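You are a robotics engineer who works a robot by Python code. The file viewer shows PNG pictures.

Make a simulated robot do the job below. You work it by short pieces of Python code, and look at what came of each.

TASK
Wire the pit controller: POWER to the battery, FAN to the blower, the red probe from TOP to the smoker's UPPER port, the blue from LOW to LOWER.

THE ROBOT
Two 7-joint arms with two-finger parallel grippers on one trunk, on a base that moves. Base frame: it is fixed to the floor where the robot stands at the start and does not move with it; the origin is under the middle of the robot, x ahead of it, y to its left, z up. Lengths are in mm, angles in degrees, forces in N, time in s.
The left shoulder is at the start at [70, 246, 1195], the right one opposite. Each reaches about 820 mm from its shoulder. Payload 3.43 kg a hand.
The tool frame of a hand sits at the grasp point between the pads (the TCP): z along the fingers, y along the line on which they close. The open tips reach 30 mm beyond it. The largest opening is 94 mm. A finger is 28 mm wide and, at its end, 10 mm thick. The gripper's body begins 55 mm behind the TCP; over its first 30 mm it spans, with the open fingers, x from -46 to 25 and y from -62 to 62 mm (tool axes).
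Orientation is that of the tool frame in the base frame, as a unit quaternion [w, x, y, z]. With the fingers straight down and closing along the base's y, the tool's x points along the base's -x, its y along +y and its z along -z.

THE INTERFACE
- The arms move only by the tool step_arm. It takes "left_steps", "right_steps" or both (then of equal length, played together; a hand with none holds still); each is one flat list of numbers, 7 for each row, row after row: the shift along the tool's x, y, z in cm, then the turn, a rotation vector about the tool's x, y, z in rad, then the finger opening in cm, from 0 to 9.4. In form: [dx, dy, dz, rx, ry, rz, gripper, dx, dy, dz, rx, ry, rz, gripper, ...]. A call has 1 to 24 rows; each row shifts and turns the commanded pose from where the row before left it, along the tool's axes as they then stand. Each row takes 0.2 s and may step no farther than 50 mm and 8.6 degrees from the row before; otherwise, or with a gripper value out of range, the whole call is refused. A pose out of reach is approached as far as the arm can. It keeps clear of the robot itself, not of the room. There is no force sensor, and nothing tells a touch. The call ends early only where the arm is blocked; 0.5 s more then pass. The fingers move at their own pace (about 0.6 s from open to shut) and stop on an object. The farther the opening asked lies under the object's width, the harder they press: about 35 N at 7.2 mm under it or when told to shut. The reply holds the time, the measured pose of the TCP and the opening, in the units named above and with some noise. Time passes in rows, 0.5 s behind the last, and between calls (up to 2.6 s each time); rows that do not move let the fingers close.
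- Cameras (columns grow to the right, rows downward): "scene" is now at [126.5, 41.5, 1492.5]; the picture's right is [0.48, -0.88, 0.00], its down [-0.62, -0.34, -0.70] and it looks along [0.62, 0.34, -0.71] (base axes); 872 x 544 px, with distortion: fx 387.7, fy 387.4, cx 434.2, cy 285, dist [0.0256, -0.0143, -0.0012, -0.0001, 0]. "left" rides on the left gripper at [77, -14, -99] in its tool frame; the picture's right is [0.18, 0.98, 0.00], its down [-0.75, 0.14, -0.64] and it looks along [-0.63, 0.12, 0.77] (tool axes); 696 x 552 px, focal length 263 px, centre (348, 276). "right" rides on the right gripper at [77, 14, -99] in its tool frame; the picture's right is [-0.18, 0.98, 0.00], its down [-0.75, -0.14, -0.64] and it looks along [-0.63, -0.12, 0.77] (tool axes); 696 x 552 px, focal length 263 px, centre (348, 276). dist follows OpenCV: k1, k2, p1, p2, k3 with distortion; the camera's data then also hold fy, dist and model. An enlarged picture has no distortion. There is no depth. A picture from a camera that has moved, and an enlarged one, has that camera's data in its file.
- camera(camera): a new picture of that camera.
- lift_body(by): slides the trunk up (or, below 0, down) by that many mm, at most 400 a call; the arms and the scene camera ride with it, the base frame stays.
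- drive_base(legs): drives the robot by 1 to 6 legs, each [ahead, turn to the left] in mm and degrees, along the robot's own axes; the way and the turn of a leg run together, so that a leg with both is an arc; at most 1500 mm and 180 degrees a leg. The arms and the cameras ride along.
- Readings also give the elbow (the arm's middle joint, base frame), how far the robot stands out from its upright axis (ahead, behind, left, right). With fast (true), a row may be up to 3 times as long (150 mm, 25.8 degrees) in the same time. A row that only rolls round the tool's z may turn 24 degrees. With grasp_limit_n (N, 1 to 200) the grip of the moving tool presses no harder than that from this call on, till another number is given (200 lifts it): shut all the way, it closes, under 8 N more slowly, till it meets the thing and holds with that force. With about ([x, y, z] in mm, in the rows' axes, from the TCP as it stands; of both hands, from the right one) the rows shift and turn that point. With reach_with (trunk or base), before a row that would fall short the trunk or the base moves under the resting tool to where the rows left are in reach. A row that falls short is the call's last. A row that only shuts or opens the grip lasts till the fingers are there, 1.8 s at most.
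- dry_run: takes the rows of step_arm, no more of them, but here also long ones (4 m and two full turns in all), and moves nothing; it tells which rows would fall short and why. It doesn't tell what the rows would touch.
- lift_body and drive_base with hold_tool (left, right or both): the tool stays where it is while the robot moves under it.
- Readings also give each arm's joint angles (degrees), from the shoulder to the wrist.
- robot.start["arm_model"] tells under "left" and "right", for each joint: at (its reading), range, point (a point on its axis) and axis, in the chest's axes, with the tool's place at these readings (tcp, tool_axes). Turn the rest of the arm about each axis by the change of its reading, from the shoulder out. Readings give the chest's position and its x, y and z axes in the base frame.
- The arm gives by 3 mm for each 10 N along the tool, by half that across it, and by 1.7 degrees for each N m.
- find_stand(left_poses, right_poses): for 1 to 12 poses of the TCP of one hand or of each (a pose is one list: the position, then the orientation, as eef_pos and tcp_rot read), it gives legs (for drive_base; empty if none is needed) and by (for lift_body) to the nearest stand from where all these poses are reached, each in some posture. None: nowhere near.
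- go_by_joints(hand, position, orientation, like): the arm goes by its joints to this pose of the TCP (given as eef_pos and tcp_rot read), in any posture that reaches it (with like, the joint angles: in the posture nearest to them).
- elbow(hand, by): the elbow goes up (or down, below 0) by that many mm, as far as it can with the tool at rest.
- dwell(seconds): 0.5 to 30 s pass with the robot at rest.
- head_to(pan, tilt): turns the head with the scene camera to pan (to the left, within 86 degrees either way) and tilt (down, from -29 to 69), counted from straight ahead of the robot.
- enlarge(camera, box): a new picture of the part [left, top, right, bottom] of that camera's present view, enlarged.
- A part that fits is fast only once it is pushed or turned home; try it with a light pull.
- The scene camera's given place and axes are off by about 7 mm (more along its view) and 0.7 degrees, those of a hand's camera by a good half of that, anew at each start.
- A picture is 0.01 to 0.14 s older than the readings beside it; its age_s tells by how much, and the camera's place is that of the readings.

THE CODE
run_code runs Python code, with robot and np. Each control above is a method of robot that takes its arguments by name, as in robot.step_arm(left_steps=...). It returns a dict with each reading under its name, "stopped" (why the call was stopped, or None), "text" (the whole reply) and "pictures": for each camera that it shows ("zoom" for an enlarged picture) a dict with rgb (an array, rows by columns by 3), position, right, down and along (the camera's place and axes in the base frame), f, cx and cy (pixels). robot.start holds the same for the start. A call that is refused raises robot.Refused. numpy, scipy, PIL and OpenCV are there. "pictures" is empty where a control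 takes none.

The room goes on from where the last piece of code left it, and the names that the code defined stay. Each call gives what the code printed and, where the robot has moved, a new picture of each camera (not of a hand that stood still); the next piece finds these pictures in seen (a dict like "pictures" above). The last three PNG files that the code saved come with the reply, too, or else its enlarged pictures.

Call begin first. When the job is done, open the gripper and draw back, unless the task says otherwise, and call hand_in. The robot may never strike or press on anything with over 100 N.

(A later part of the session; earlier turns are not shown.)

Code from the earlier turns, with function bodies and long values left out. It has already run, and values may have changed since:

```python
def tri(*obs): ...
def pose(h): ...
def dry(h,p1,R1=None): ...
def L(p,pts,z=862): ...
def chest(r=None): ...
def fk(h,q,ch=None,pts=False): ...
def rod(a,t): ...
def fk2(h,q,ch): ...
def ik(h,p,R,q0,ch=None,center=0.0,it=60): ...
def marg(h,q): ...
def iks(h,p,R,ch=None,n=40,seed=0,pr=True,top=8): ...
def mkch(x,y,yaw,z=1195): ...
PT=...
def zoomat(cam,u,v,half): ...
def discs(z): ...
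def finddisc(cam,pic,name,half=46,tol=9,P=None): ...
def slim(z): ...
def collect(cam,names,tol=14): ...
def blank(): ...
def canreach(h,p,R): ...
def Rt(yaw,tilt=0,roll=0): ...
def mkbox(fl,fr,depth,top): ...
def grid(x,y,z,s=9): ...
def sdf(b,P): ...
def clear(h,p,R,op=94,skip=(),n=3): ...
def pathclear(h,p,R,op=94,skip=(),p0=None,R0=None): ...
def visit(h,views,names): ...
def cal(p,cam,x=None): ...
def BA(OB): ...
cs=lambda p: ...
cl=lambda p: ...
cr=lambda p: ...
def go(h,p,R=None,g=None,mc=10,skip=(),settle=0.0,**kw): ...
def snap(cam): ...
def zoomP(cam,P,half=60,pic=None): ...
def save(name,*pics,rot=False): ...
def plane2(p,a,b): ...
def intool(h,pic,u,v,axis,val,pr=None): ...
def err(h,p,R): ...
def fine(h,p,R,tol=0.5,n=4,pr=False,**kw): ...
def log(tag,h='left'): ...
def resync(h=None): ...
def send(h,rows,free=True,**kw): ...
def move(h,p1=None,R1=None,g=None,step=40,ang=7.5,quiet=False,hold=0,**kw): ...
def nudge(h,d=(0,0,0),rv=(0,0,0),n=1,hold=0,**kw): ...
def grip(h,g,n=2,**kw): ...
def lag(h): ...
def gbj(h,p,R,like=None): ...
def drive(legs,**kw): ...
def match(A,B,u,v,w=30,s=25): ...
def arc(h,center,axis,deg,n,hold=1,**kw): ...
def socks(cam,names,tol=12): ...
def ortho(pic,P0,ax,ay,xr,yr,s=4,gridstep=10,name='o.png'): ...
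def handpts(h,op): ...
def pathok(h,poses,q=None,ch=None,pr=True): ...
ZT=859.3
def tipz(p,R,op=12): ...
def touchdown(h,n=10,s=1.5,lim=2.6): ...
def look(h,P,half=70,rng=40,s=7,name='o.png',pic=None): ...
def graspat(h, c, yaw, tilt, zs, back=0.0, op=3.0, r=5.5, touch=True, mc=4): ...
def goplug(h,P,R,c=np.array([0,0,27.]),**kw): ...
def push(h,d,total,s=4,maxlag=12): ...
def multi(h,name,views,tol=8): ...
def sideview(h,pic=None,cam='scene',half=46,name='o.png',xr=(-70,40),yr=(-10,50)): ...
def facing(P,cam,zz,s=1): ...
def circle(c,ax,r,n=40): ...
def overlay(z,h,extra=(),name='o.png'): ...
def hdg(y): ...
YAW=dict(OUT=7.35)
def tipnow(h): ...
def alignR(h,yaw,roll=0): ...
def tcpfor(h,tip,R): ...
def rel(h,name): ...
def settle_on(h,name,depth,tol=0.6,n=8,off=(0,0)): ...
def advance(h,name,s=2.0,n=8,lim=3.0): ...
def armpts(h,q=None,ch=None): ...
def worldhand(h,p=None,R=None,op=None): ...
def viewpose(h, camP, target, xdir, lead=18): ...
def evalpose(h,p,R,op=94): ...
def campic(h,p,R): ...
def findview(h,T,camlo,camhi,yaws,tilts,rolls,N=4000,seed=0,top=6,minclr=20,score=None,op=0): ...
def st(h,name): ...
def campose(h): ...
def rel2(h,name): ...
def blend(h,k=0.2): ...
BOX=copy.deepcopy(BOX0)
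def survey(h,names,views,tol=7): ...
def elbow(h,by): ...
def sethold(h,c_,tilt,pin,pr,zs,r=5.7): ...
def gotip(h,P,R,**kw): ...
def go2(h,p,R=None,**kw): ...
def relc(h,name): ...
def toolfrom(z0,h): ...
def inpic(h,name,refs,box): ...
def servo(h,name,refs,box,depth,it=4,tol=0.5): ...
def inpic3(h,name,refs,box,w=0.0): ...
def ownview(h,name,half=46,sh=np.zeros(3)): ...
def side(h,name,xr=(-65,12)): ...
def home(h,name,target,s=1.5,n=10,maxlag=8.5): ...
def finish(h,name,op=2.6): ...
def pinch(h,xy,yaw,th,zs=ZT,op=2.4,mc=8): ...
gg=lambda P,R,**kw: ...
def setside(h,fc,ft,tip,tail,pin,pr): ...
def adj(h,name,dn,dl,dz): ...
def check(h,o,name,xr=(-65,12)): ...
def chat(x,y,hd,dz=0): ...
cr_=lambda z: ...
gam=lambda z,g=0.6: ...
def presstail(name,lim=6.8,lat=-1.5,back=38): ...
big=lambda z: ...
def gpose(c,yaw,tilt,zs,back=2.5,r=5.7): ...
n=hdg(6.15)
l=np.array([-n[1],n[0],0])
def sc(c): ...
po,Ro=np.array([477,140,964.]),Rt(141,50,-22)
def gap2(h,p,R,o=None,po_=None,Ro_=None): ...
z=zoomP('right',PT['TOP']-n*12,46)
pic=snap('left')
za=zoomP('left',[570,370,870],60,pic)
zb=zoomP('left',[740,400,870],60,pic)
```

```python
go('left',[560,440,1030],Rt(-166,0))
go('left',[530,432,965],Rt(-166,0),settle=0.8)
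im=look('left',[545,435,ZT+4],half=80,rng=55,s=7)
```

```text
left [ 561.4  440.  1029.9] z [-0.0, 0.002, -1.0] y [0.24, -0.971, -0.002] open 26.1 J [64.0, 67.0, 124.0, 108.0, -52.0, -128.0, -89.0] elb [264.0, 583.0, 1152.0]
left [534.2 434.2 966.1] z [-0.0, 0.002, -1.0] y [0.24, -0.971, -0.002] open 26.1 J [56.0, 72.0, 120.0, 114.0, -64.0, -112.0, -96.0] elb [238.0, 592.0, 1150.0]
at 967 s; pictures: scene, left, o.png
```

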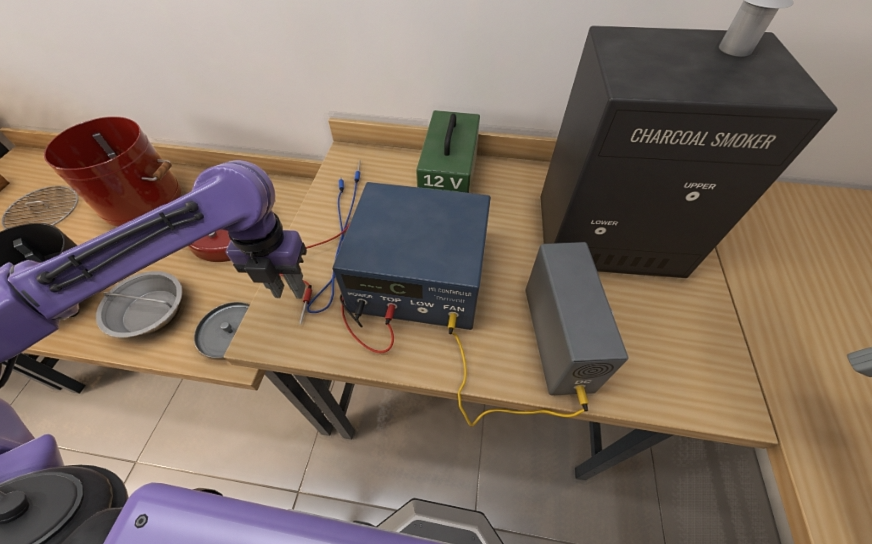

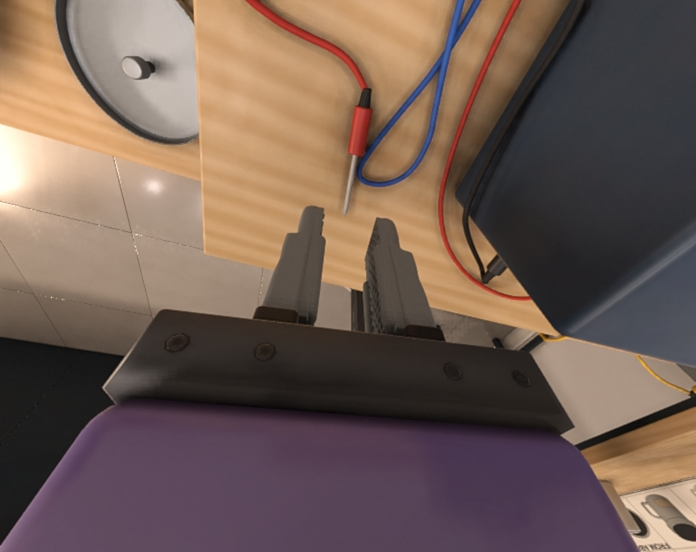

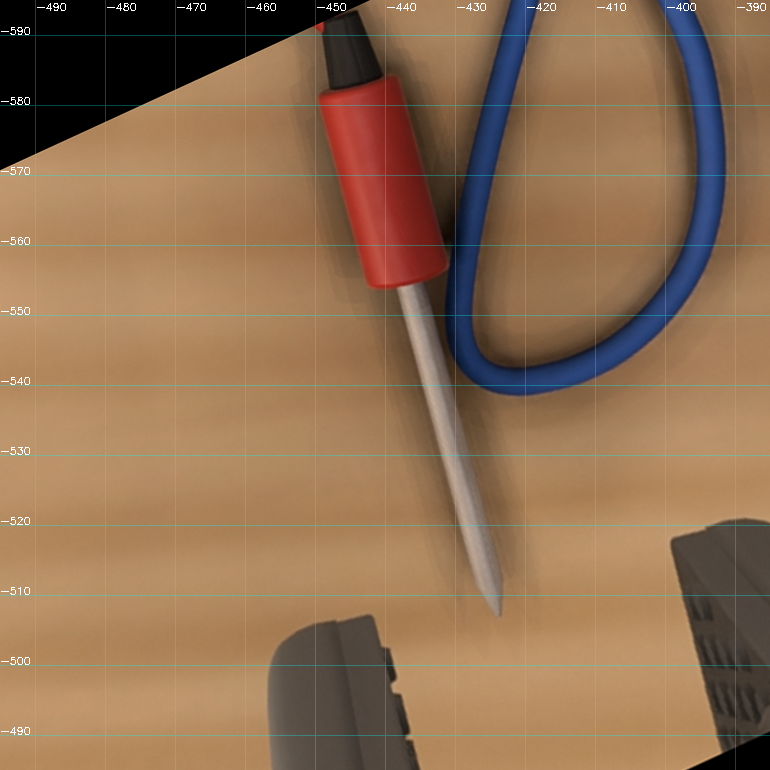

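```python
pinch('left',(519,426.8),-165,0,op=2.0)
nudge('left',(0,0,3),n=1,hold=1,free=False)
nudge('left',(-22,20,0),n=5,hold=1,free=False)
nudge('left',(0,0,-2.5),n=1,hold=2,free=False)
grip('left',2.2,3)
nudge('left',(0,0,30),n=4);nudge('left',(25,5,45),n=3,hold=4)
im=look('left',[530,455,ZT+5.7],half=80,rng=55,s=7)
```

```text
left [519.9 427.6 959.4] z [0.002, 0.002, -1.0] y [0.258, -0.966, -0.002] open 20.1 J [55.0, 74.0, 120.0, 118.0, -64.0, -111.0, -94.0] elb [230.0, 597.0, 1150.0]
left [517.7 425.8 903.8] z [-0.0, 0.002, -1.0] y [0.258, -0.966, -0.002] open 20.1 J [51.0, 73.0, 116.0, 116.0, -74.0, -101.0, -99.0] elb [230.0, 594.0, 1140.0]
touch [518.  426.8 889.5] tipz 859.47 lag [ 0.7  -0.02 -2.22]
opening 2.6
pos [517.  427.2 890.2] lag [ 1.7  -0.42 -1.7 ] [0.01 0.09 0.03] open 2.6
opening 22.4
at 981 s; pictures: scene, left, o.png
```

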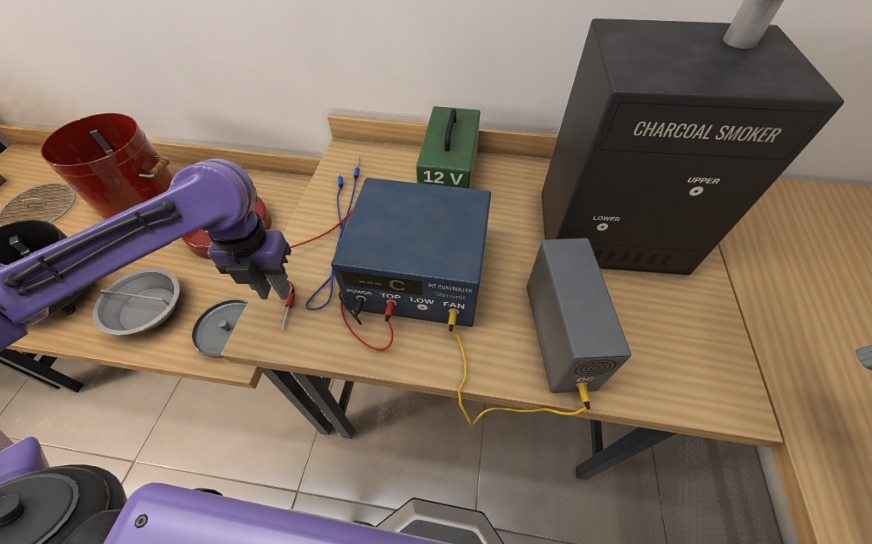

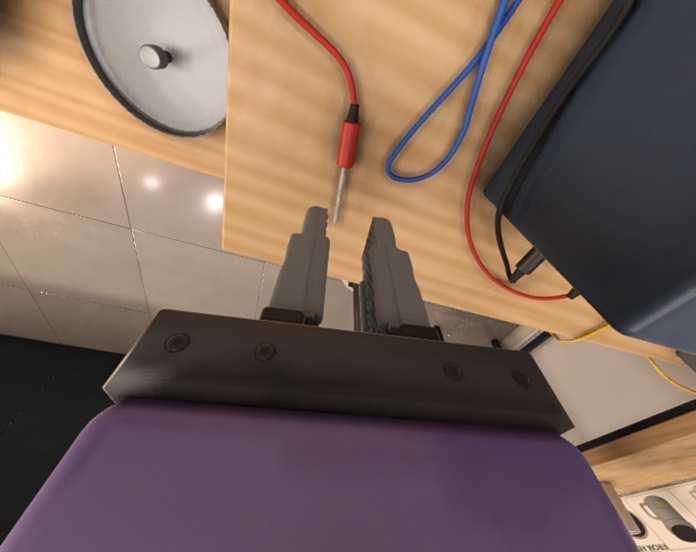

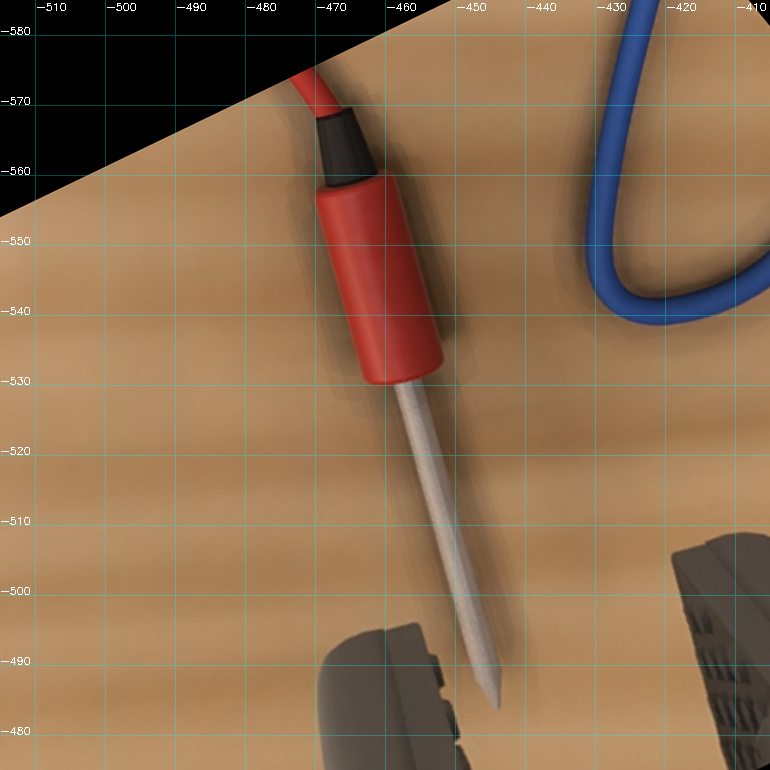

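```python
c_,f_=graspat('left',(546,461),-164.6,20,ZT,back=2.5,op=2.4,r=5.7)
sethold('left',c_,20,50,2.4,ZT)
nudge('left',(0,0,25),n=4,hold=1);nudge('left',(-20,10,70),n=4,hold=2)
path=[(np.array([480,480,1120.]),Rt(-140,25)),(np.array([470,460,1280.]),Rt(-100,50)),(np.array([470,430,1400.]),Rt(-85,70)),(np.array([470,250,1400.]),Rt(-75,70)),(np.array([480,50,1400.]),Rt(-60,70))]
print(pathok('left',path))
```

```text
clear [(45.6, 'body', 'ctl'), (76.4, 'body', 'table'), (76.8, 'finger', 'ctl')]
left [559.2 461.6 921. ] z [-0.335, -0.092, -0.938] y [0.269, -0.963, -0.002] open 23.6 J [61.0, 58.0, 114.0, 87.0, -45.0, -131.0, -96.0] elb [297.0, 563.0, 1119.0]
touch [557.2 464.5 893.9] tipz 860.88 lag [ 0.83 -0.06 -3.  ]
opening 10.7
pos [557.7 465.9 892.2] lag [ 0.33 -1.46  1.4 ] [ 0.12 -0.26 -0.07] open 10.7
{'tip': array([-62.24,   0.  ,  51.68]), 'ax': array([-0.94,  0.  ,  0.34]), 'pin': 50, 'pr': 2.4}
[ 480.  480. 1120.] [98.0, 78.0, 97.0, 101.0, 6.0, -157.0, -47.0] 7
[ 470.  460. 1280.] [118.0, 80.0, 93.0, 90.0, 30.0, -146.0, -9.0] 18
[ 470.  430. 1400.] [123.0, 79.0, 99.0, 88.0, 24.0, -118.0, -8.0] 46
[ 470.  250. 1400.] [126.0, 74.0, 100.0, 114.0, -6.0, -73.0, -7.0] 30
[ 480.   50. 1400.] [145.0, 44.0, 86.0, 119.0, -50.0, -38.0, 33.0] 25
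True
at 992 s; pictures: scene, left
```

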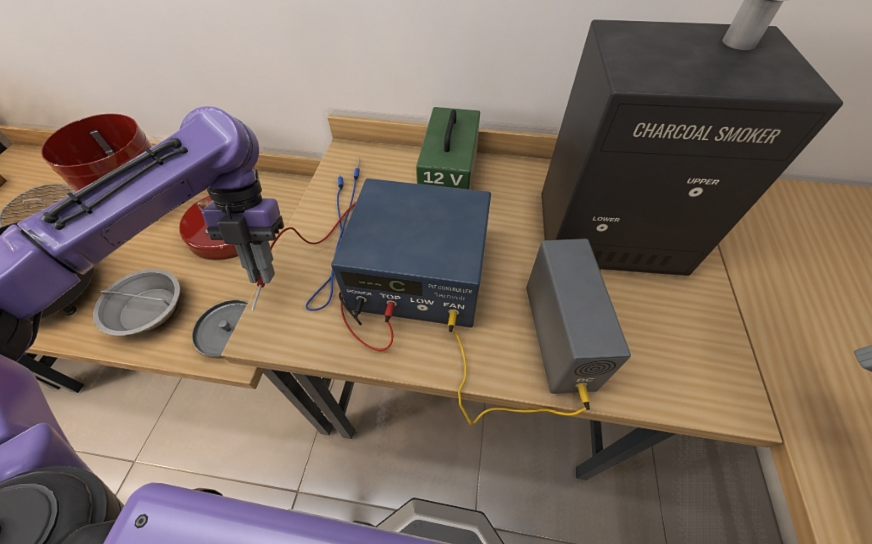

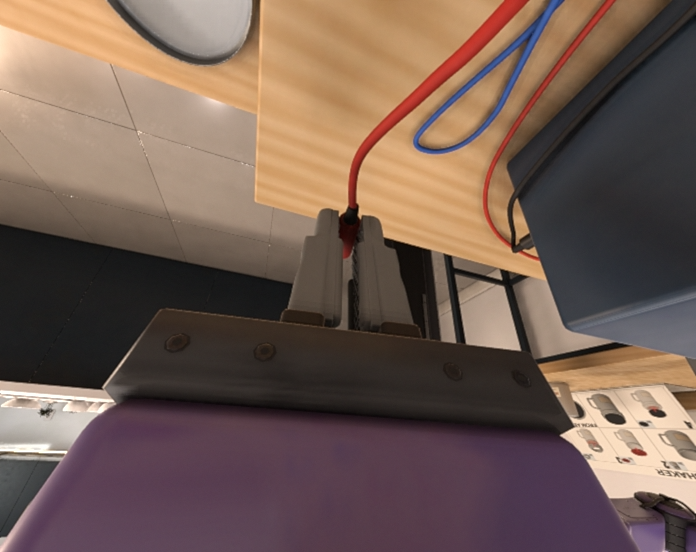

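```python
go('left',[490,480,1100],Rt(-120,20),step=20)
go('left',*path[1],step=20)
ps=snap('scene');za=zoomP('scene',[600,400,950],110,ps)
go('left',*path[2],step=20,settle=1.0)
ps=snap('scene');z=zoomP('scene',[560,380,900],110,ps);save('s.png',za,z)
```

```text
left [ 488.4  480.4 1099.2] z [-0.172, -0.296, -0.94] y [0.868, -0.497, -0.003] open 10.7 J [89.0, 82.0, 105.0, 105.0, -15.0, -136.0, -46.0] elb [205.0, 605.0, 1198.0]
left [ 470.4  460.7 1276.2] z [-0.136, -0.753, -0.643] y [0.984, -0.178, 0.001] open 10.7 J [105.0, 80.0, 107.0, 90.0, 30.0, -149.0, -6.0] elb [209.0, 602.0, 1224.0]
left [ 468.7  432.9 1399.4] z [0.083, -0.936, -0.341] y [0.996, 0.087, 0.003] open 10.7 J [112.0, 79.0, 111.0, 88.0, 23.0, -119.0, -6.0] elb [208.0, 602.0, 1233.0]
at 1000 s; pictures: scene, left, s.png
```

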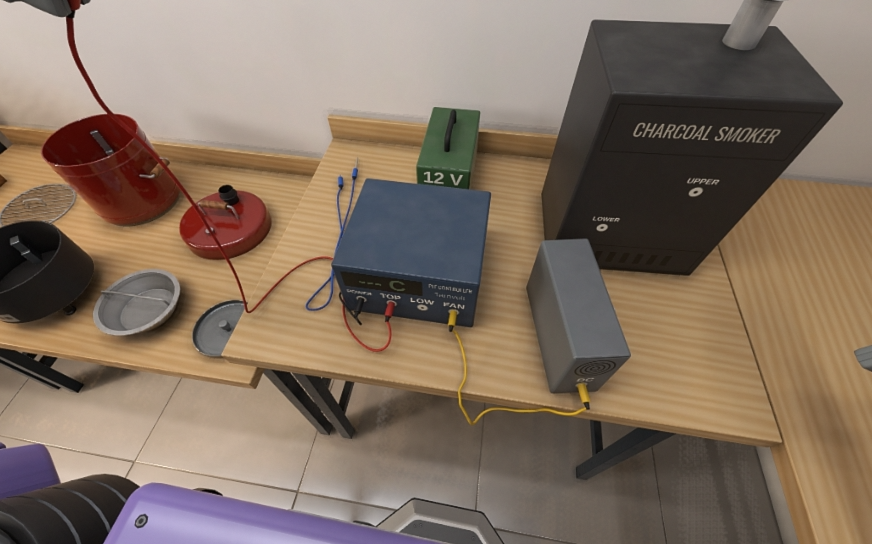

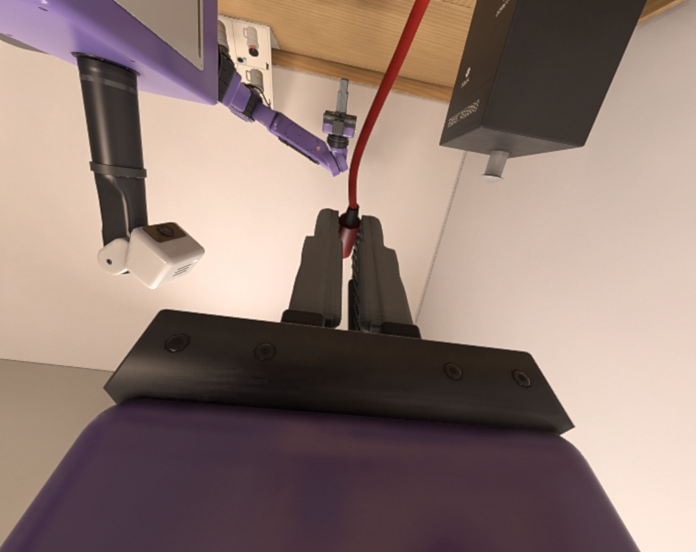

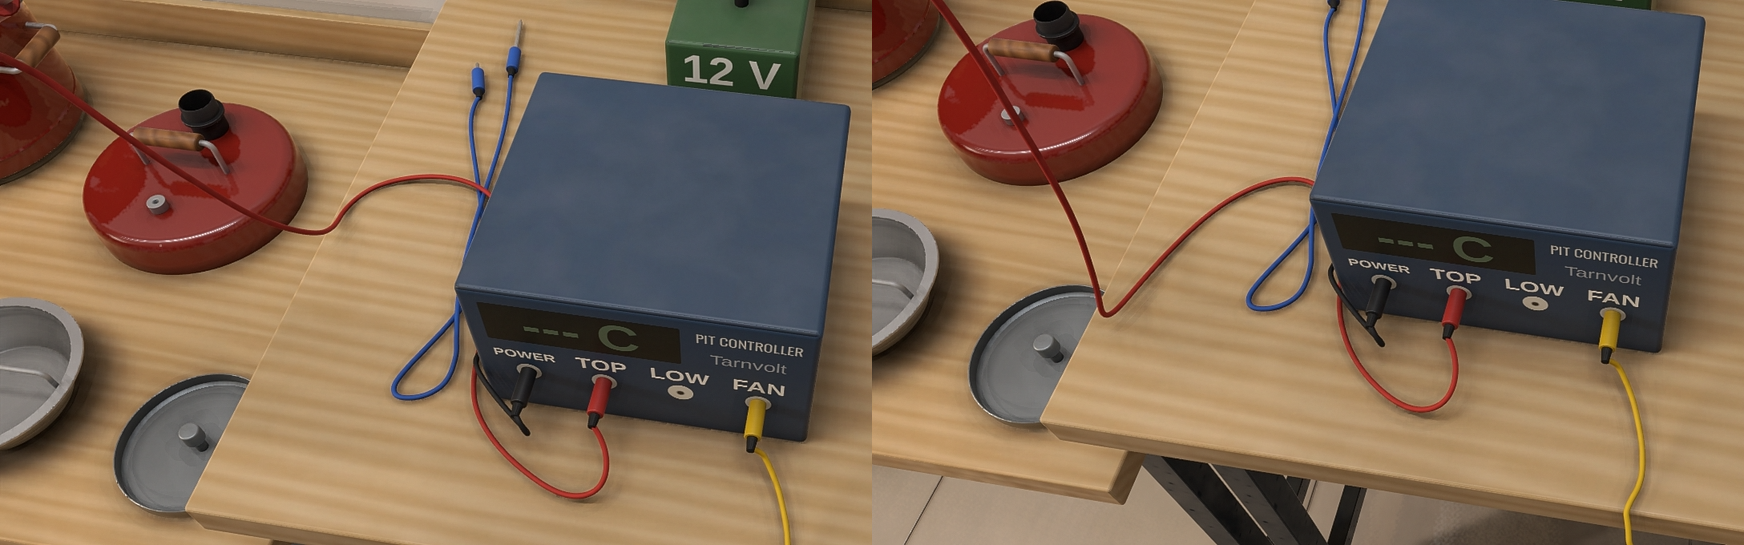

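```python
path=[(np.array([440,400,1470.]),Rt(-85,70)),(np.array([440,250,1470.]),Rt(-80,70)),(np.array([460,100,1450.]),Rt(-70,70)),(np.array([480,0,1400.]),Rt(-60,60))]
print(pathok('left',path))
go('left',*path[0],step=15,settle=0.5)
ps=snap('scene');za=zoomP('scene',[560,380,900],110,ps)
go('left',*path[1],step=15,settle=1.0)
ps=snap('scene');z=zoomP('scene',[560,330,900],110,ps);save('s.png',za,z)
```

```text
[ 440.  400. 1470.] [121.0, 72.0, 114.0, 84.0, 22.0, -119.0, 6.0] 33
[ 440.  250. 1470.] [123.0, 66.0, 114.0, 104.0, -1.0, -85.0, 4.0] 33
[ 460.  100. 1450.] [131.0, 50.0, 105.0, 112.0, -31.0, -57.0, 18.0] 32
[ 480.    0. 1400.] [142.0, 31.0, 92.0, 107.0, -45.0, -53.0, 39.0] 28
True
left [ 440.7  400.7 1471.1] z [0.086, -0.936, -0.341] y [0.996, 0.091, 0.004] open 10.7 J [115.0, 72.0, 121.0, 85.0, 21.0, -119.0, 7.0] elb [233.0, 589.0, 1259.0]
left [ 439.6  251.1 1471.4] z [0.164, -0.926, -0.341] y [0.985, 0.175, -0.001] open 10.7 J [119.0, 65.0, 119.0, 104.0, -2.0, -86.0, 5.0] elb [254.0, 579.0, 1278.0]
at 1006 s; pictures: scene, left, s.png
```

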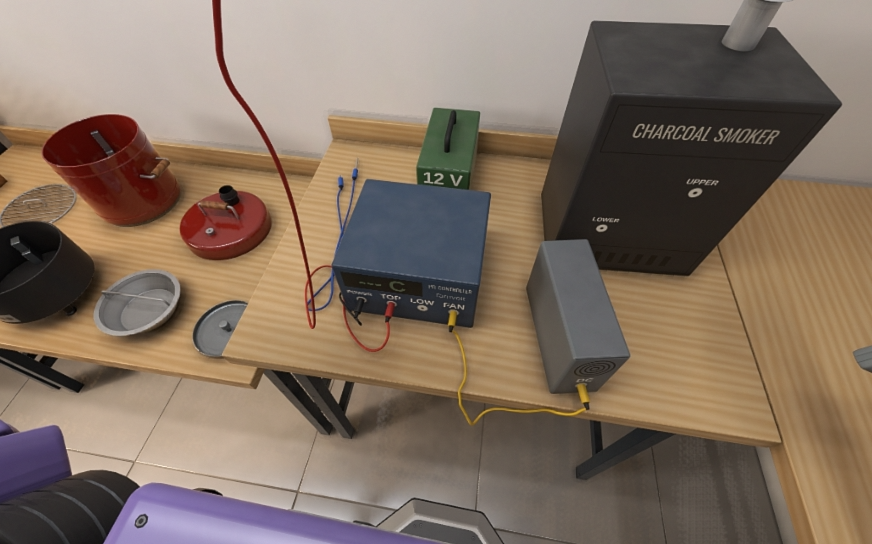

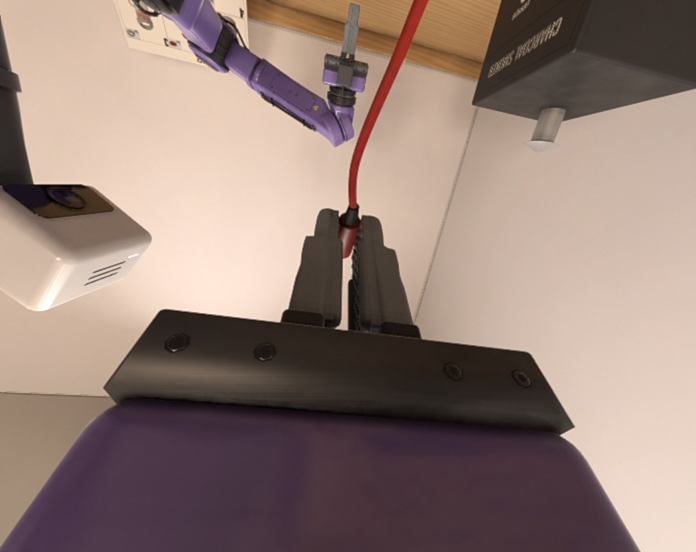

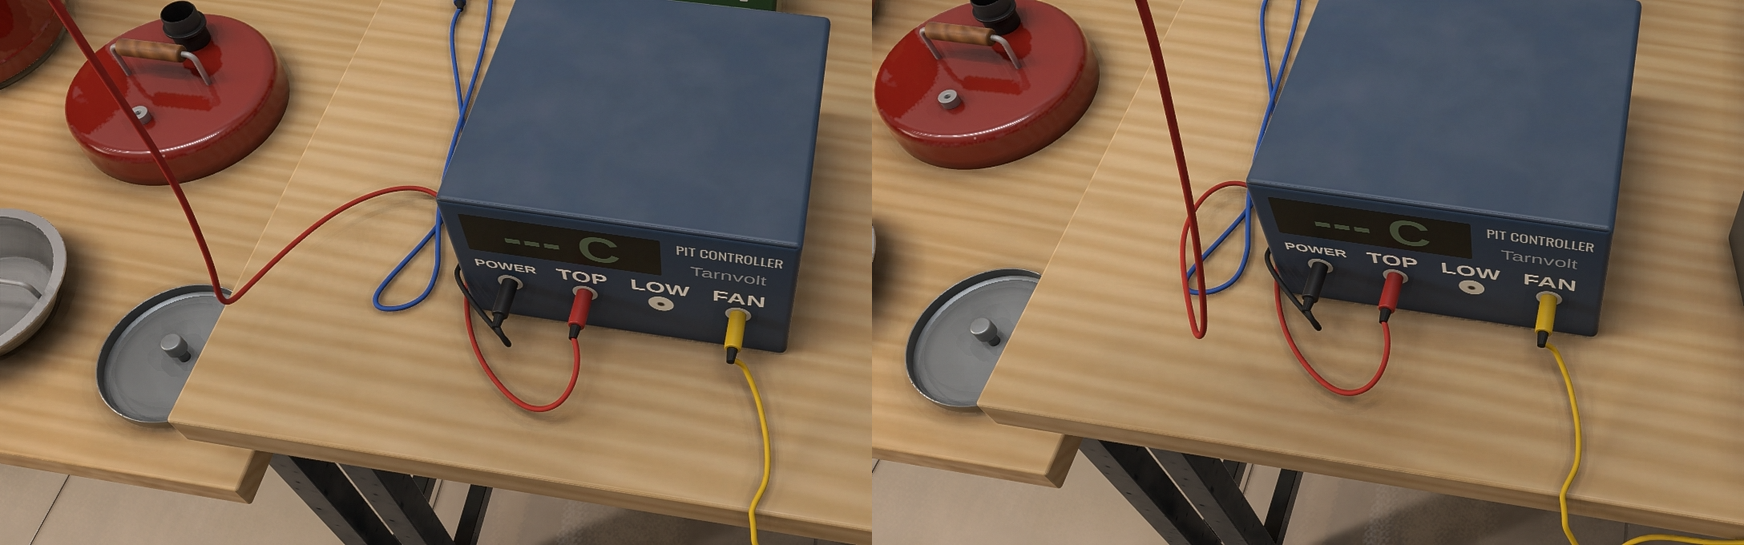

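```python
path=[(np.array([440,100,1480.]),Rt(-80,70)),(np.array([440,-50,1480.]),Rt(-80,70))]
print(pathok('left',path))
go2('left',*path[0],step=15,settle=0.5)
ps=snap('scene');za=zoomP('scene',[540,300,900],110,ps)
go2('left',*path[1],step=15,settle=1.0)
ps=snap('scene');z=zoomP('scene',[540,260,900],110,ps);save('s.png',za,z)
```

```text
[ 440.  100. 1480.] [126.0, 46.0, 113.0, 105.0, -20.0, -65.0, 12.0] 34
[ 440.  -50. 1480.] [133.0, 22.0, 106.0, 95.0, -34.0, -51.0, 17.0] 37
True
left [ 440.1   99.1 1481.5] z [0.16, -0.926, -0.341] y [0.985, 0.171, -0.001] open 10.7 J [126.0, 45.0, 114.0, 104.0, -21.0, -66.0, 12.0] elb [320.0, 517.0, 1335.0]
left [ 437.7  -49.7 1479.1] z [0.159, -0.926, -0.342] y [0.985, 0.17, -0.002] open 10.7 J [133.0, 22.0, 107.0, 95.0, -34.0, -51.0, 18.0] elb [352.0, 421.0, 1392.0]
at 1015 s; pictures: scene, left, s.png
```

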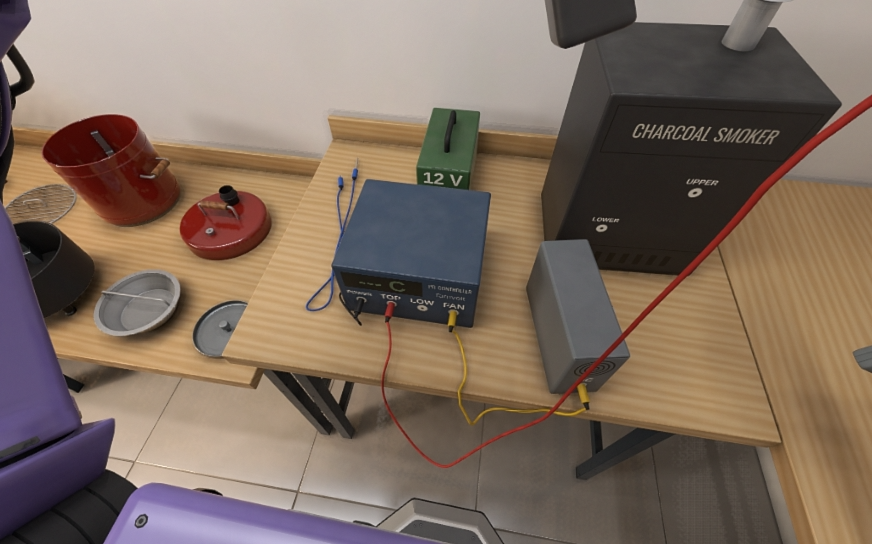

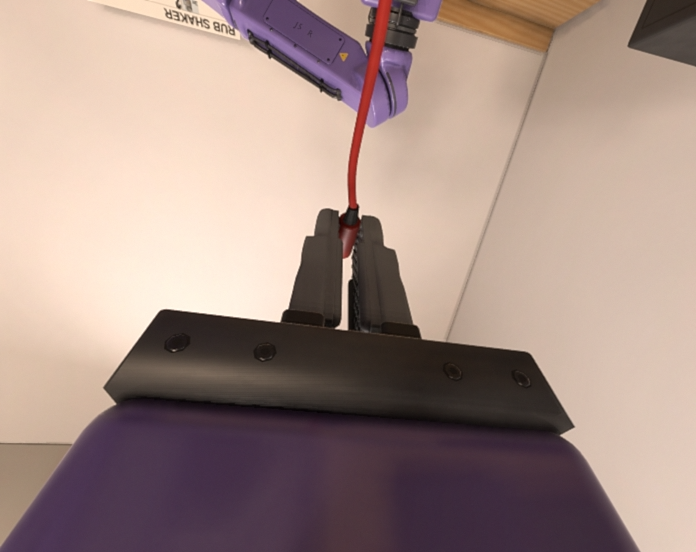

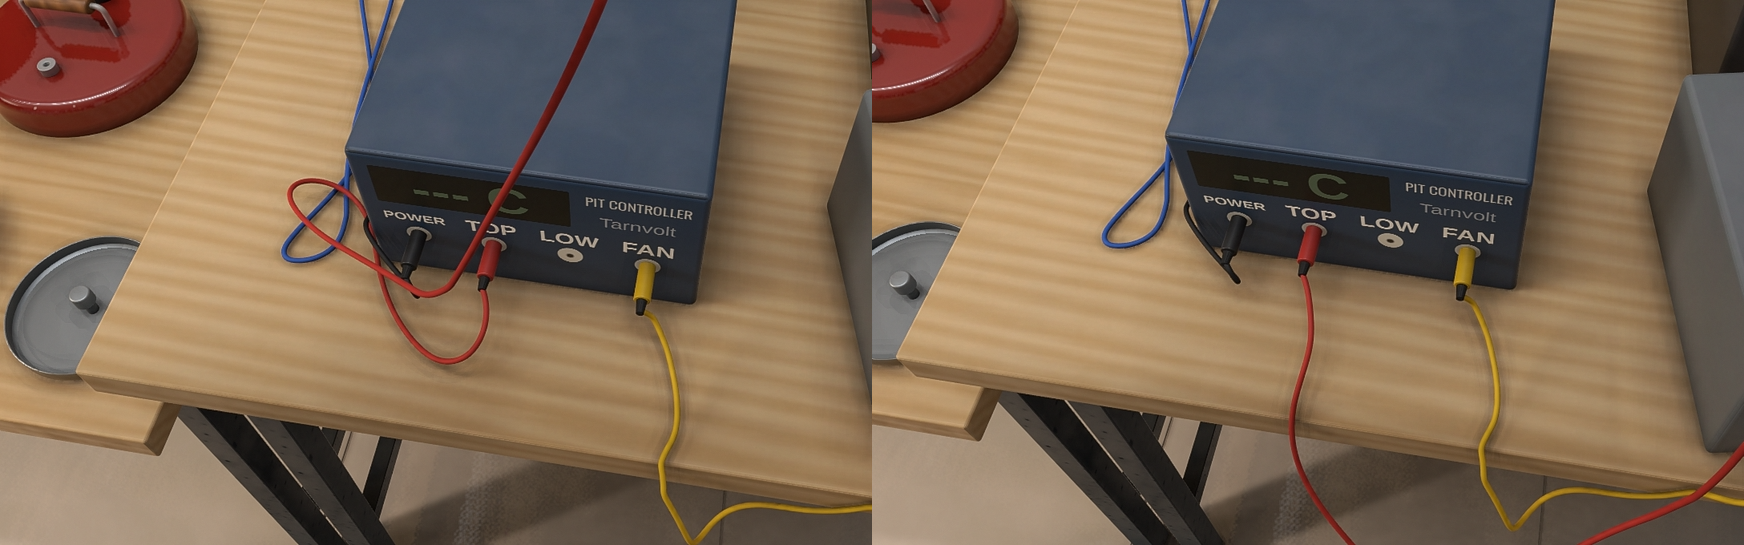

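```python
go2('right',[470,-300,1100],Rt(100,35),settle=0.6)
pr_=snap('right');ps=snap('scene');save('s.png',pr_,ps)
```

```text
right [ 472.8 -300.5 1100.2] z [-0.098, 0.562, -0.821] y [-0.984, -0.176, -0.003] open 0.0 J [114.0, 112.0, 83.0, 120.0, -10.0, -126.0, -32.0] elb [174.0, -459.0, 1158.0]
at 1017 s; pictures: scene, right, s.png
```

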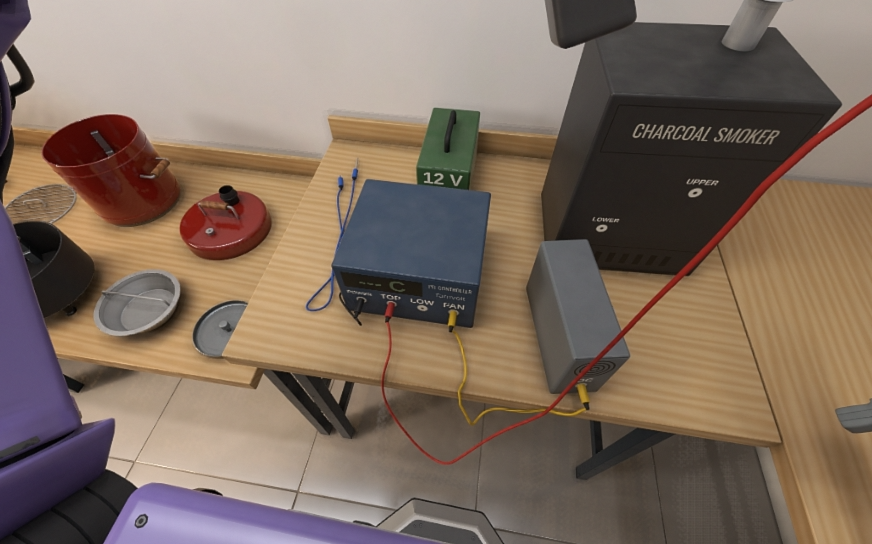

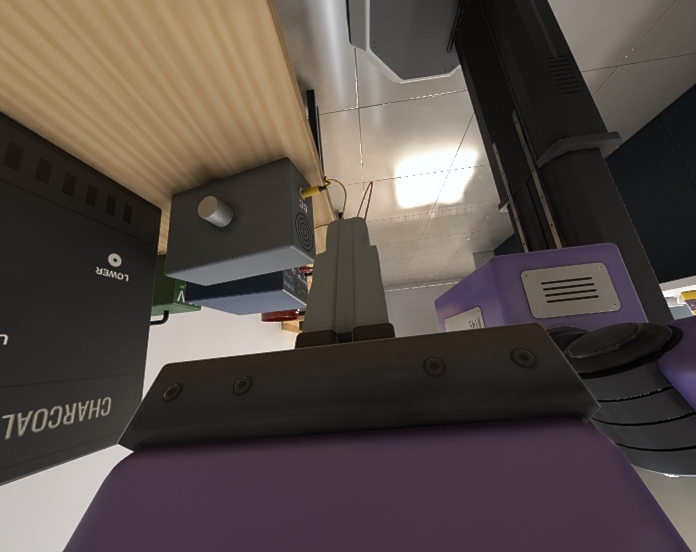

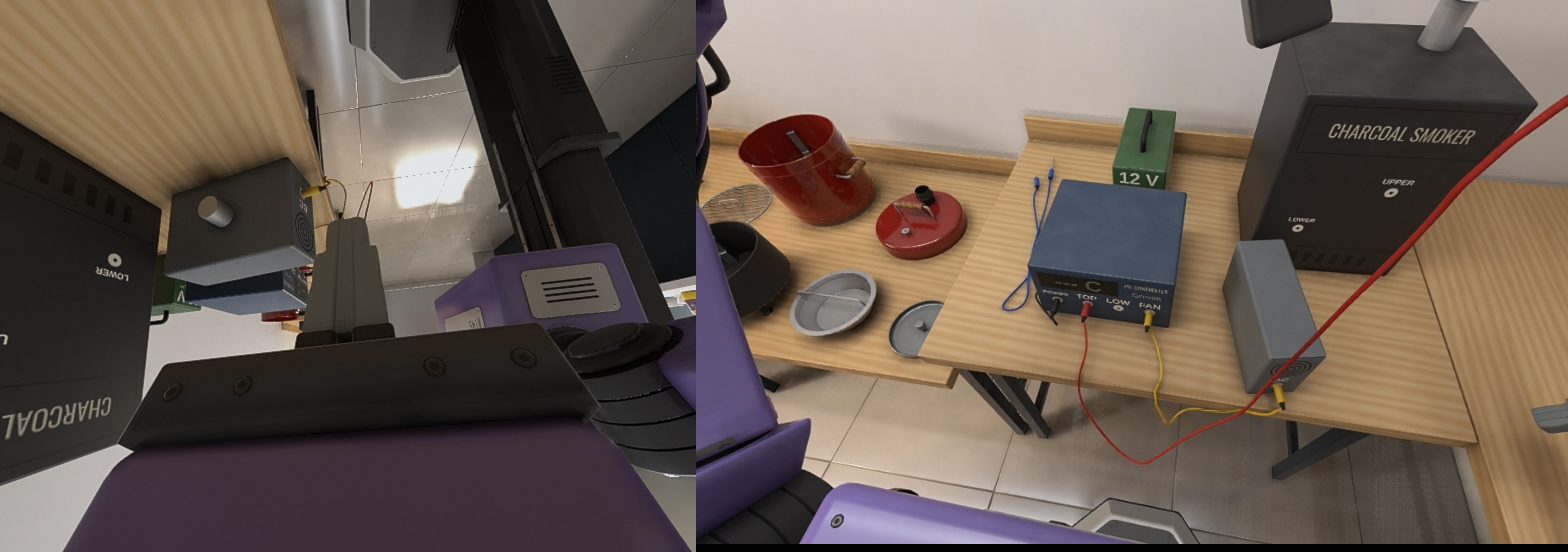

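```python
print(tri((pr_,372,181),(ps,448,463)),tri((pr_,341,216),(ps,470,424)))
go2('right',[560,-330,1120],Rt(100,25))
go2('left',[500,-30,1490],Rt(-70,70),step=15)
drive([[0,-21]])
for P in ([470,-300,1500],[480,-380,1480],[560,-350,1480]):
    print(np.linalg.norm(np.array(P)-[533,262,909]),pathok('left',[(np.array(P,float),Rt(-80,70))]))
```

```text
(array([373.39, 104.15, 762.65]), array([1.2, 1.2])) (array([438.78,  86.5 , 850.61]), array([14.67, 14.67]))
right [ 560.7 -329.6 1118.8] z [-0.076, 0.413, -0.907] y [-0.985, -0.174, 0.004] open 0.0 J [114.0, 94.0, 83.0, 102.0, -16.0, -130.0, -32.0] elb [256.0, -463.0, 1196.0]
left [ 497.4  -30.7 1490.1] z [0.322, -0.884, -0.34] y [0.939, 0.344, -0.003] open 10.7 J [136.0, 23.0, 101.0, 90.0, -38.0, -52.0, 22.0] elb [345.0, 420.0, 1397.0]
base [122.9, 64.2, -14.7] None
left [ 440.1 -157.  1489.4] z [-0.011, -0.939, -0.344] y [1.0, -0.011, -0.003] open 10.7 J [136.0, 23.0, 101.0, 90.0, -38.0, -52.0, 22.0] elb [458.0, 318.0, 1399.0]
right [ 394.  -459.3 1119.4] z [0.079, 0.41, -0.909] y [-0.982, 0.187, -0.001] open 0.0 J [114.0, 94.0, 83.0, 102.0, -16.0, -129.0, -32.0] elb [60.0, -477.0, 1196.0]
[ 470. -300. 1500.] [140.0, -7.0, 94.0, 55.0, -43.0, -51.0, 25.0] 16
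817.9816623861442 True
fail at [ 480. -380. 1480.] 0.9 [136. -22.  97.  34. -41. -54.  16.]
860.8217004699637 False
fail at [ 560. -350. 1480.] 1.0 [132. -22. 102.   3. -32. -67.  -3.]
837.4449235621408 False
at 1023 s; pictures: scene, right, left
```

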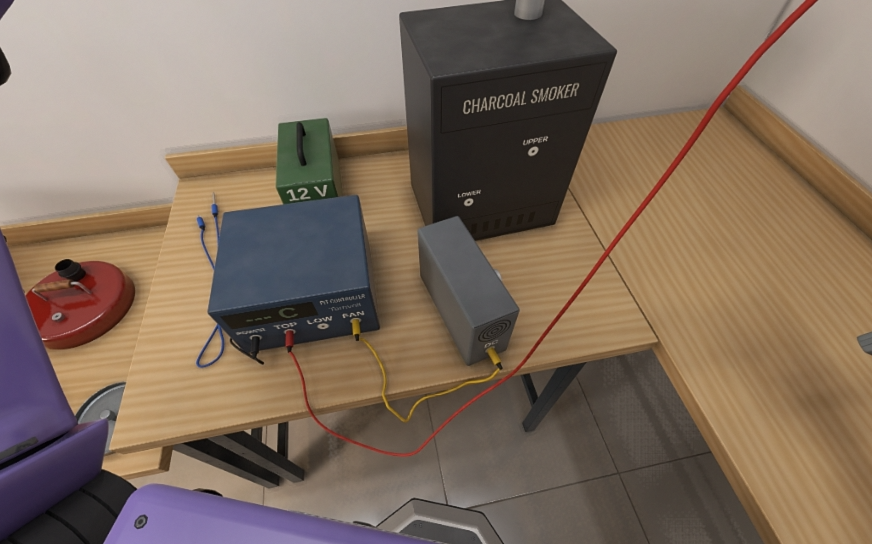

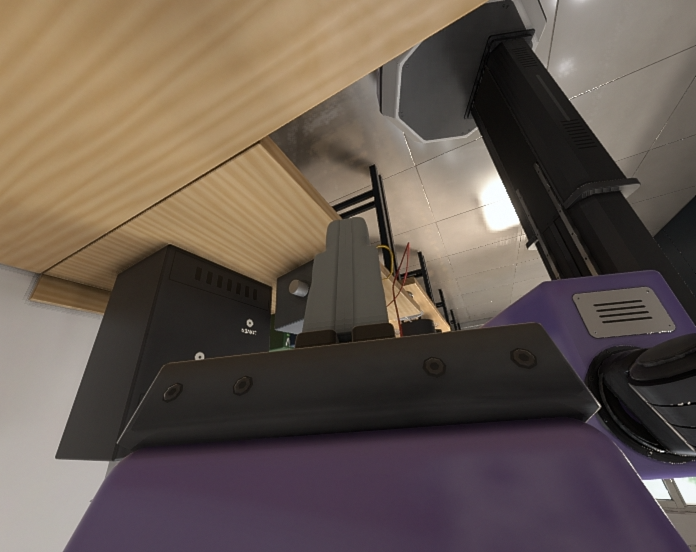

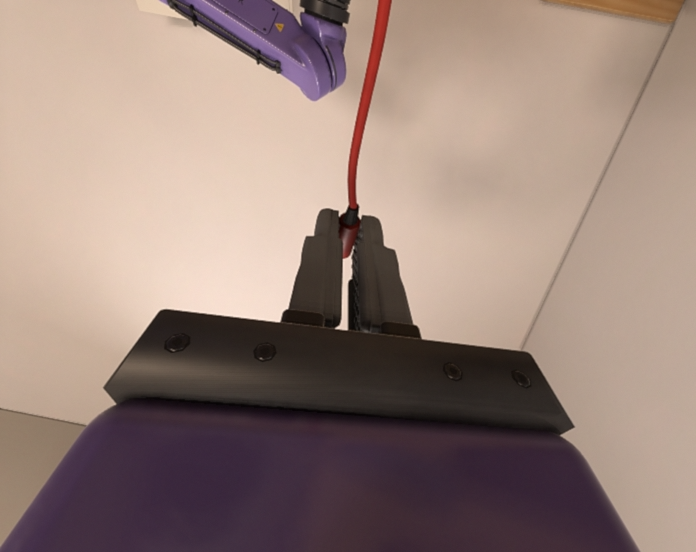

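```python
Tt=np.array([533,262,909.])
def taild(p,R): return np.linalg.norm(np.array(p)+R@[19,0,21]-Tt)
for P,a in (([470,-270,1620],(-80,90)),([480,-280,1650],(-80,95)),([560,-240,1650],(-70,95))):
    print(taild(P,Rt(*a)),pathok('left',[(np.array(P,float),Rt(*a))]))
go2('left',[470,-270,1620],Rt(-80,90),step=12,settle=1.0)
pr_=snap('right');ps=snap('scene');save('s.png',zoomP('right',[440,50,900],70,pr_))
```

```text
[ 470. -270. 1620.] [142.0, -5.0, 99.0, 51.0, -50.0, -38.0, 21.0] 18
887.605245227403 True
[ 480. -280. 1650.] [142.0, -11.0, 103.0, 38.0, -49.0, -37.0, 14.0] 12
919.1314946841369 True
[ 560. -240. 1650.] [141.0, -6.0, 97.0, 39.0, -53.0, -37.0, 18.0] 17
893.86462811995 True
left [ 470.4 -270.9 1619.2] z [0.174, -0.985, 0.001] y [0.985, 0.174, 0.003] open 10.7 J [143.0, -5.0, 98.0, 50.0, -48.0, -37.0, 20.0] elb [401.0, 188.0, 1428.0]
at 1029 s; pictures: scene, left, s.png
```

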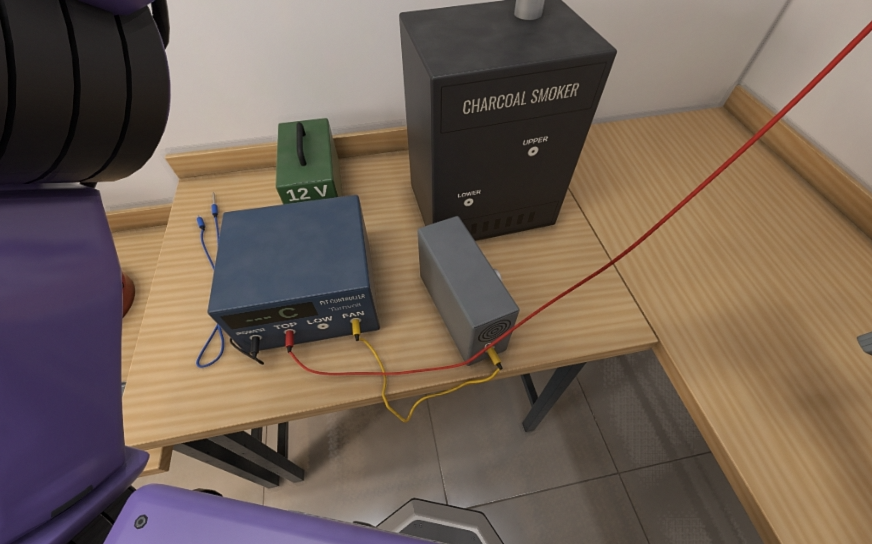

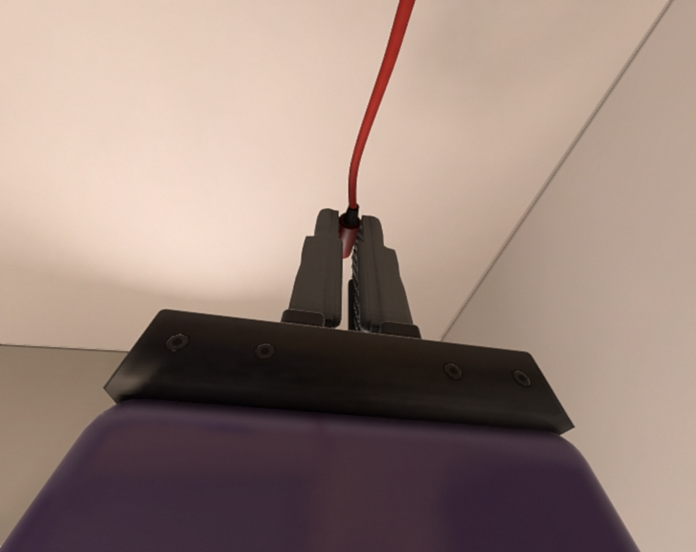

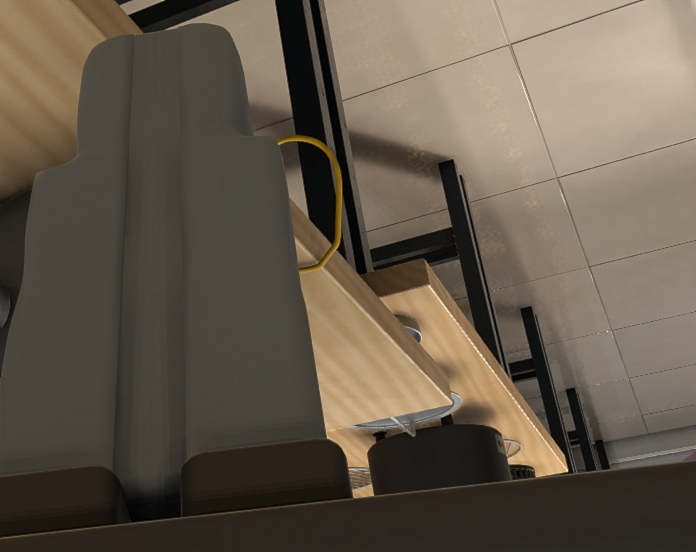

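```python
go2('left',[540,-225,1625],Rt(-72,90),step=12)
drive([[70,0]])
print(taild(*pose('left')))
path=[(np.array([600,-290,1450.]),Rt(-65,70)),(np.array([600,-290,1300.]),Rt(-55,50)),(np.array([600,-250,1200.]),Rt(-40,35))]
YAW['UPPER']=YAW['LOWER']=9.6;nS=hdg(9.6);lS=np.array([-nS[1],nS[0],0])
R=Rt(9.6,20)
print(pathok('left',path+[(tcpfor('left',PT['UPPER']-nS*60+[0,0,30],R),R),(tcpfor('left',PT['UPPER']-nS*10,R),R),(tcpfor('left',PT['UPPER']+nS*50,R),R)]))
```

```text
left [ 539.8 -225.6 1624.6] z [0.309, -0.951, -0.001] y [0.951, 0.309, 0.001] open 10.7 J [142.0, 2.0, 94.0, 52.0, -52.0, -39.0, 23.0] elb [416.0, 218.0, 1427.0]
base [189.1, 45.7, -14.4] None
left [ 609.3 -245.5 1623.4] z [0.31, -0.951, -0.002] y [0.951, 0.31, 0.002] open 10.7 J [142.0, 2.0, 94.0, 52.0, -52.0, -39.0, 23.0] elb [486.0, 201.0, 1428.0]
right [ 462.4 -478.  1120.2] z [0.078, 0.412, -0.908] y [-0.982, 0.189, 0.001] open 0.0 J [114.0, 94.0, 83.0, 102.0, -16.0, -129.0, -32.0] elb [129.0, -494.0, 1196.0]
876.6802475254897
[ 600. -290. 1450.] [146.0, -0.0, 79.0, 70.0, -56.0, -42.0, 44.0] 23
[ 600. -290. 1300.] [145.0, -7.0, 70.0, 76.0, -49.0, -52.0, 58.0] 16
[ 600. -250. 1200.] [146.0, -11.0, 63.0, 82.0, -40.0, -60.0, 73.0] 12
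[ 666.79 -191.65 1127.66] [139.0, -21.0, 46.0, 66.0, -15.0, -82.0, 108.0] 2
[ 716.09 -183.31 1097.66] [131.0, -21.0, 42.0, 59.0, -18.0, -80.0, 103.0] 2
[ 775.25 -173.3  1097.66] [121.0, -20.0, 39.0, 44.0, -19.0, -85.0, 96.0] 3
True
at 1034 s; pictures: scene, right, left
```

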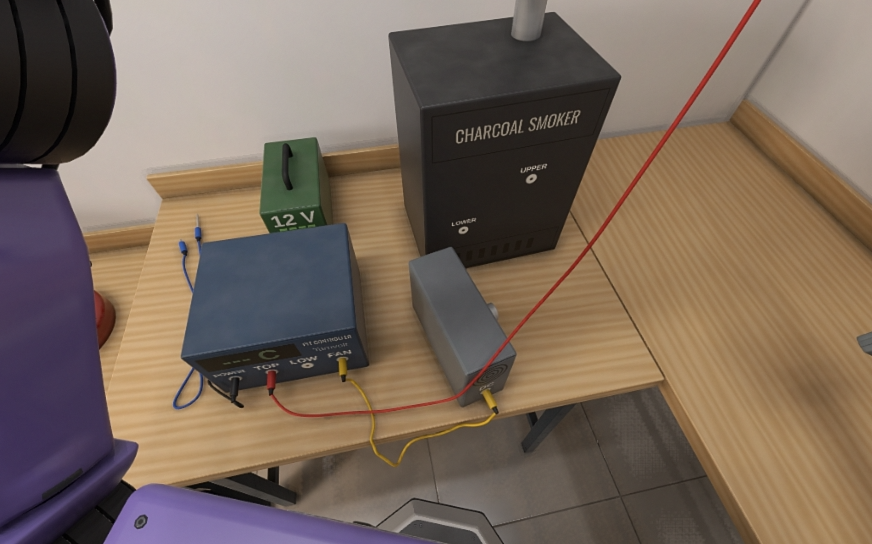

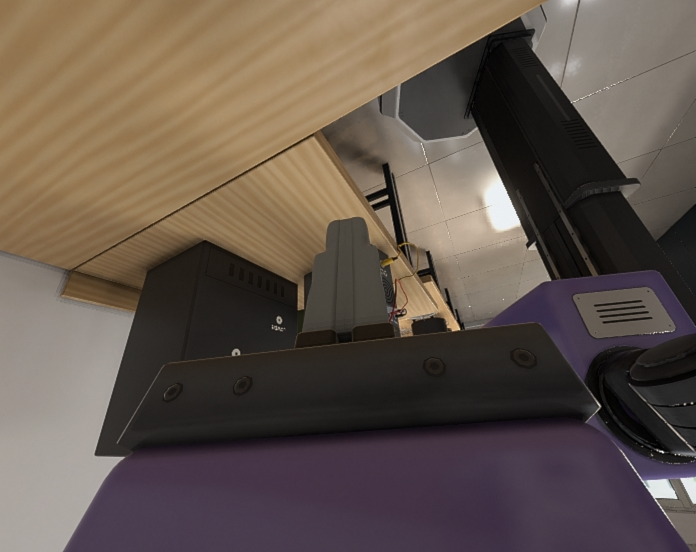

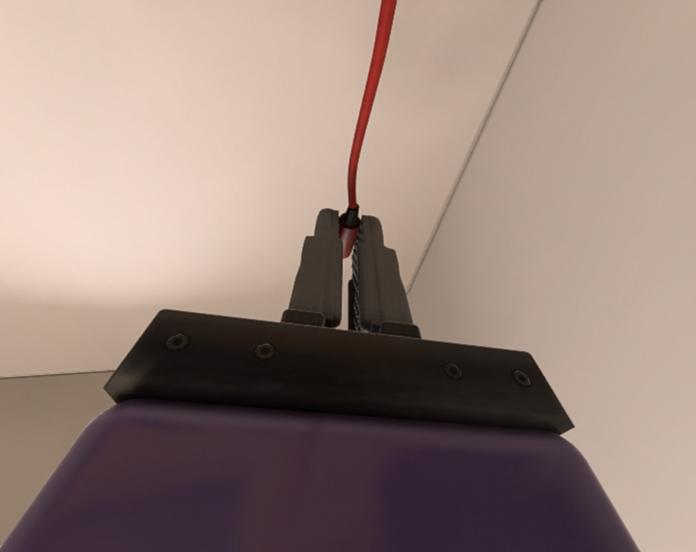

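```python
go2('left',[690,-170,1590],Rt(-55,85),step=12)
go2('right',[540,-430,1120],Rt(95,25))
drive([[0,-9]])
print(taild(*pose('left')))
go2('left',[690,-270,1480],Rt(-55,70),step=12,settle=1.0)
print(taild(*pose('left')))
```

```text
left [ 688.6 -166.2 1590.2] z [0.569, -0.818, -0.087] y [0.821, 0.571, 0.002] open 10.7 J [148.0, 13.0, 80.0, 64.0, -60.0, -42.0, 40.0] elb [481.0, 262.0, 1442.0]
right [ 540.8 -430.6 1117.2] z [-0.037, 0.417, -0.908] y [-0.996, -0.089, -0.001] open 0.0 J [112.0, 76.0, 80.0, 94.0, -15.0, -124.0, -44.0] elb [217.0, -500.0, 1230.0]
base [189.7, 46.1, -23.8] None
left [ 649.9 -243.3 1589.6] z [0.436, -0.895, -0.089] y [0.899, 0.438, 0.003] open 10.7 J [148.0, 13.0, 80.0, 64.0, -60.0, -42.0, 40.0] elb [509.0, 213.0, 1438.0]
right [ 462.6 -479.7 1117.7] z [0.031, 0.416, -0.909] y [-0.997, 0.071, -0.002] open 0.0 J [112.0, 76.0, 80.0, 94.0, -16.0, -124.0, -44.0] elb [130.0, -497.0, 1227.0]
850.9719664169605
left [ 689.  -269.6 1481.4] z [0.537, -0.771, -0.342] y [0.821, 0.571, 0.002] open 10.7 J [146.0, 7.0, 71.0, 65.0, -57.0, -50.0, 48.0] elb [511.0, 182.0, 1433.0]
787.7899749271796
at 1045 s; pictures: scene, right, left
```

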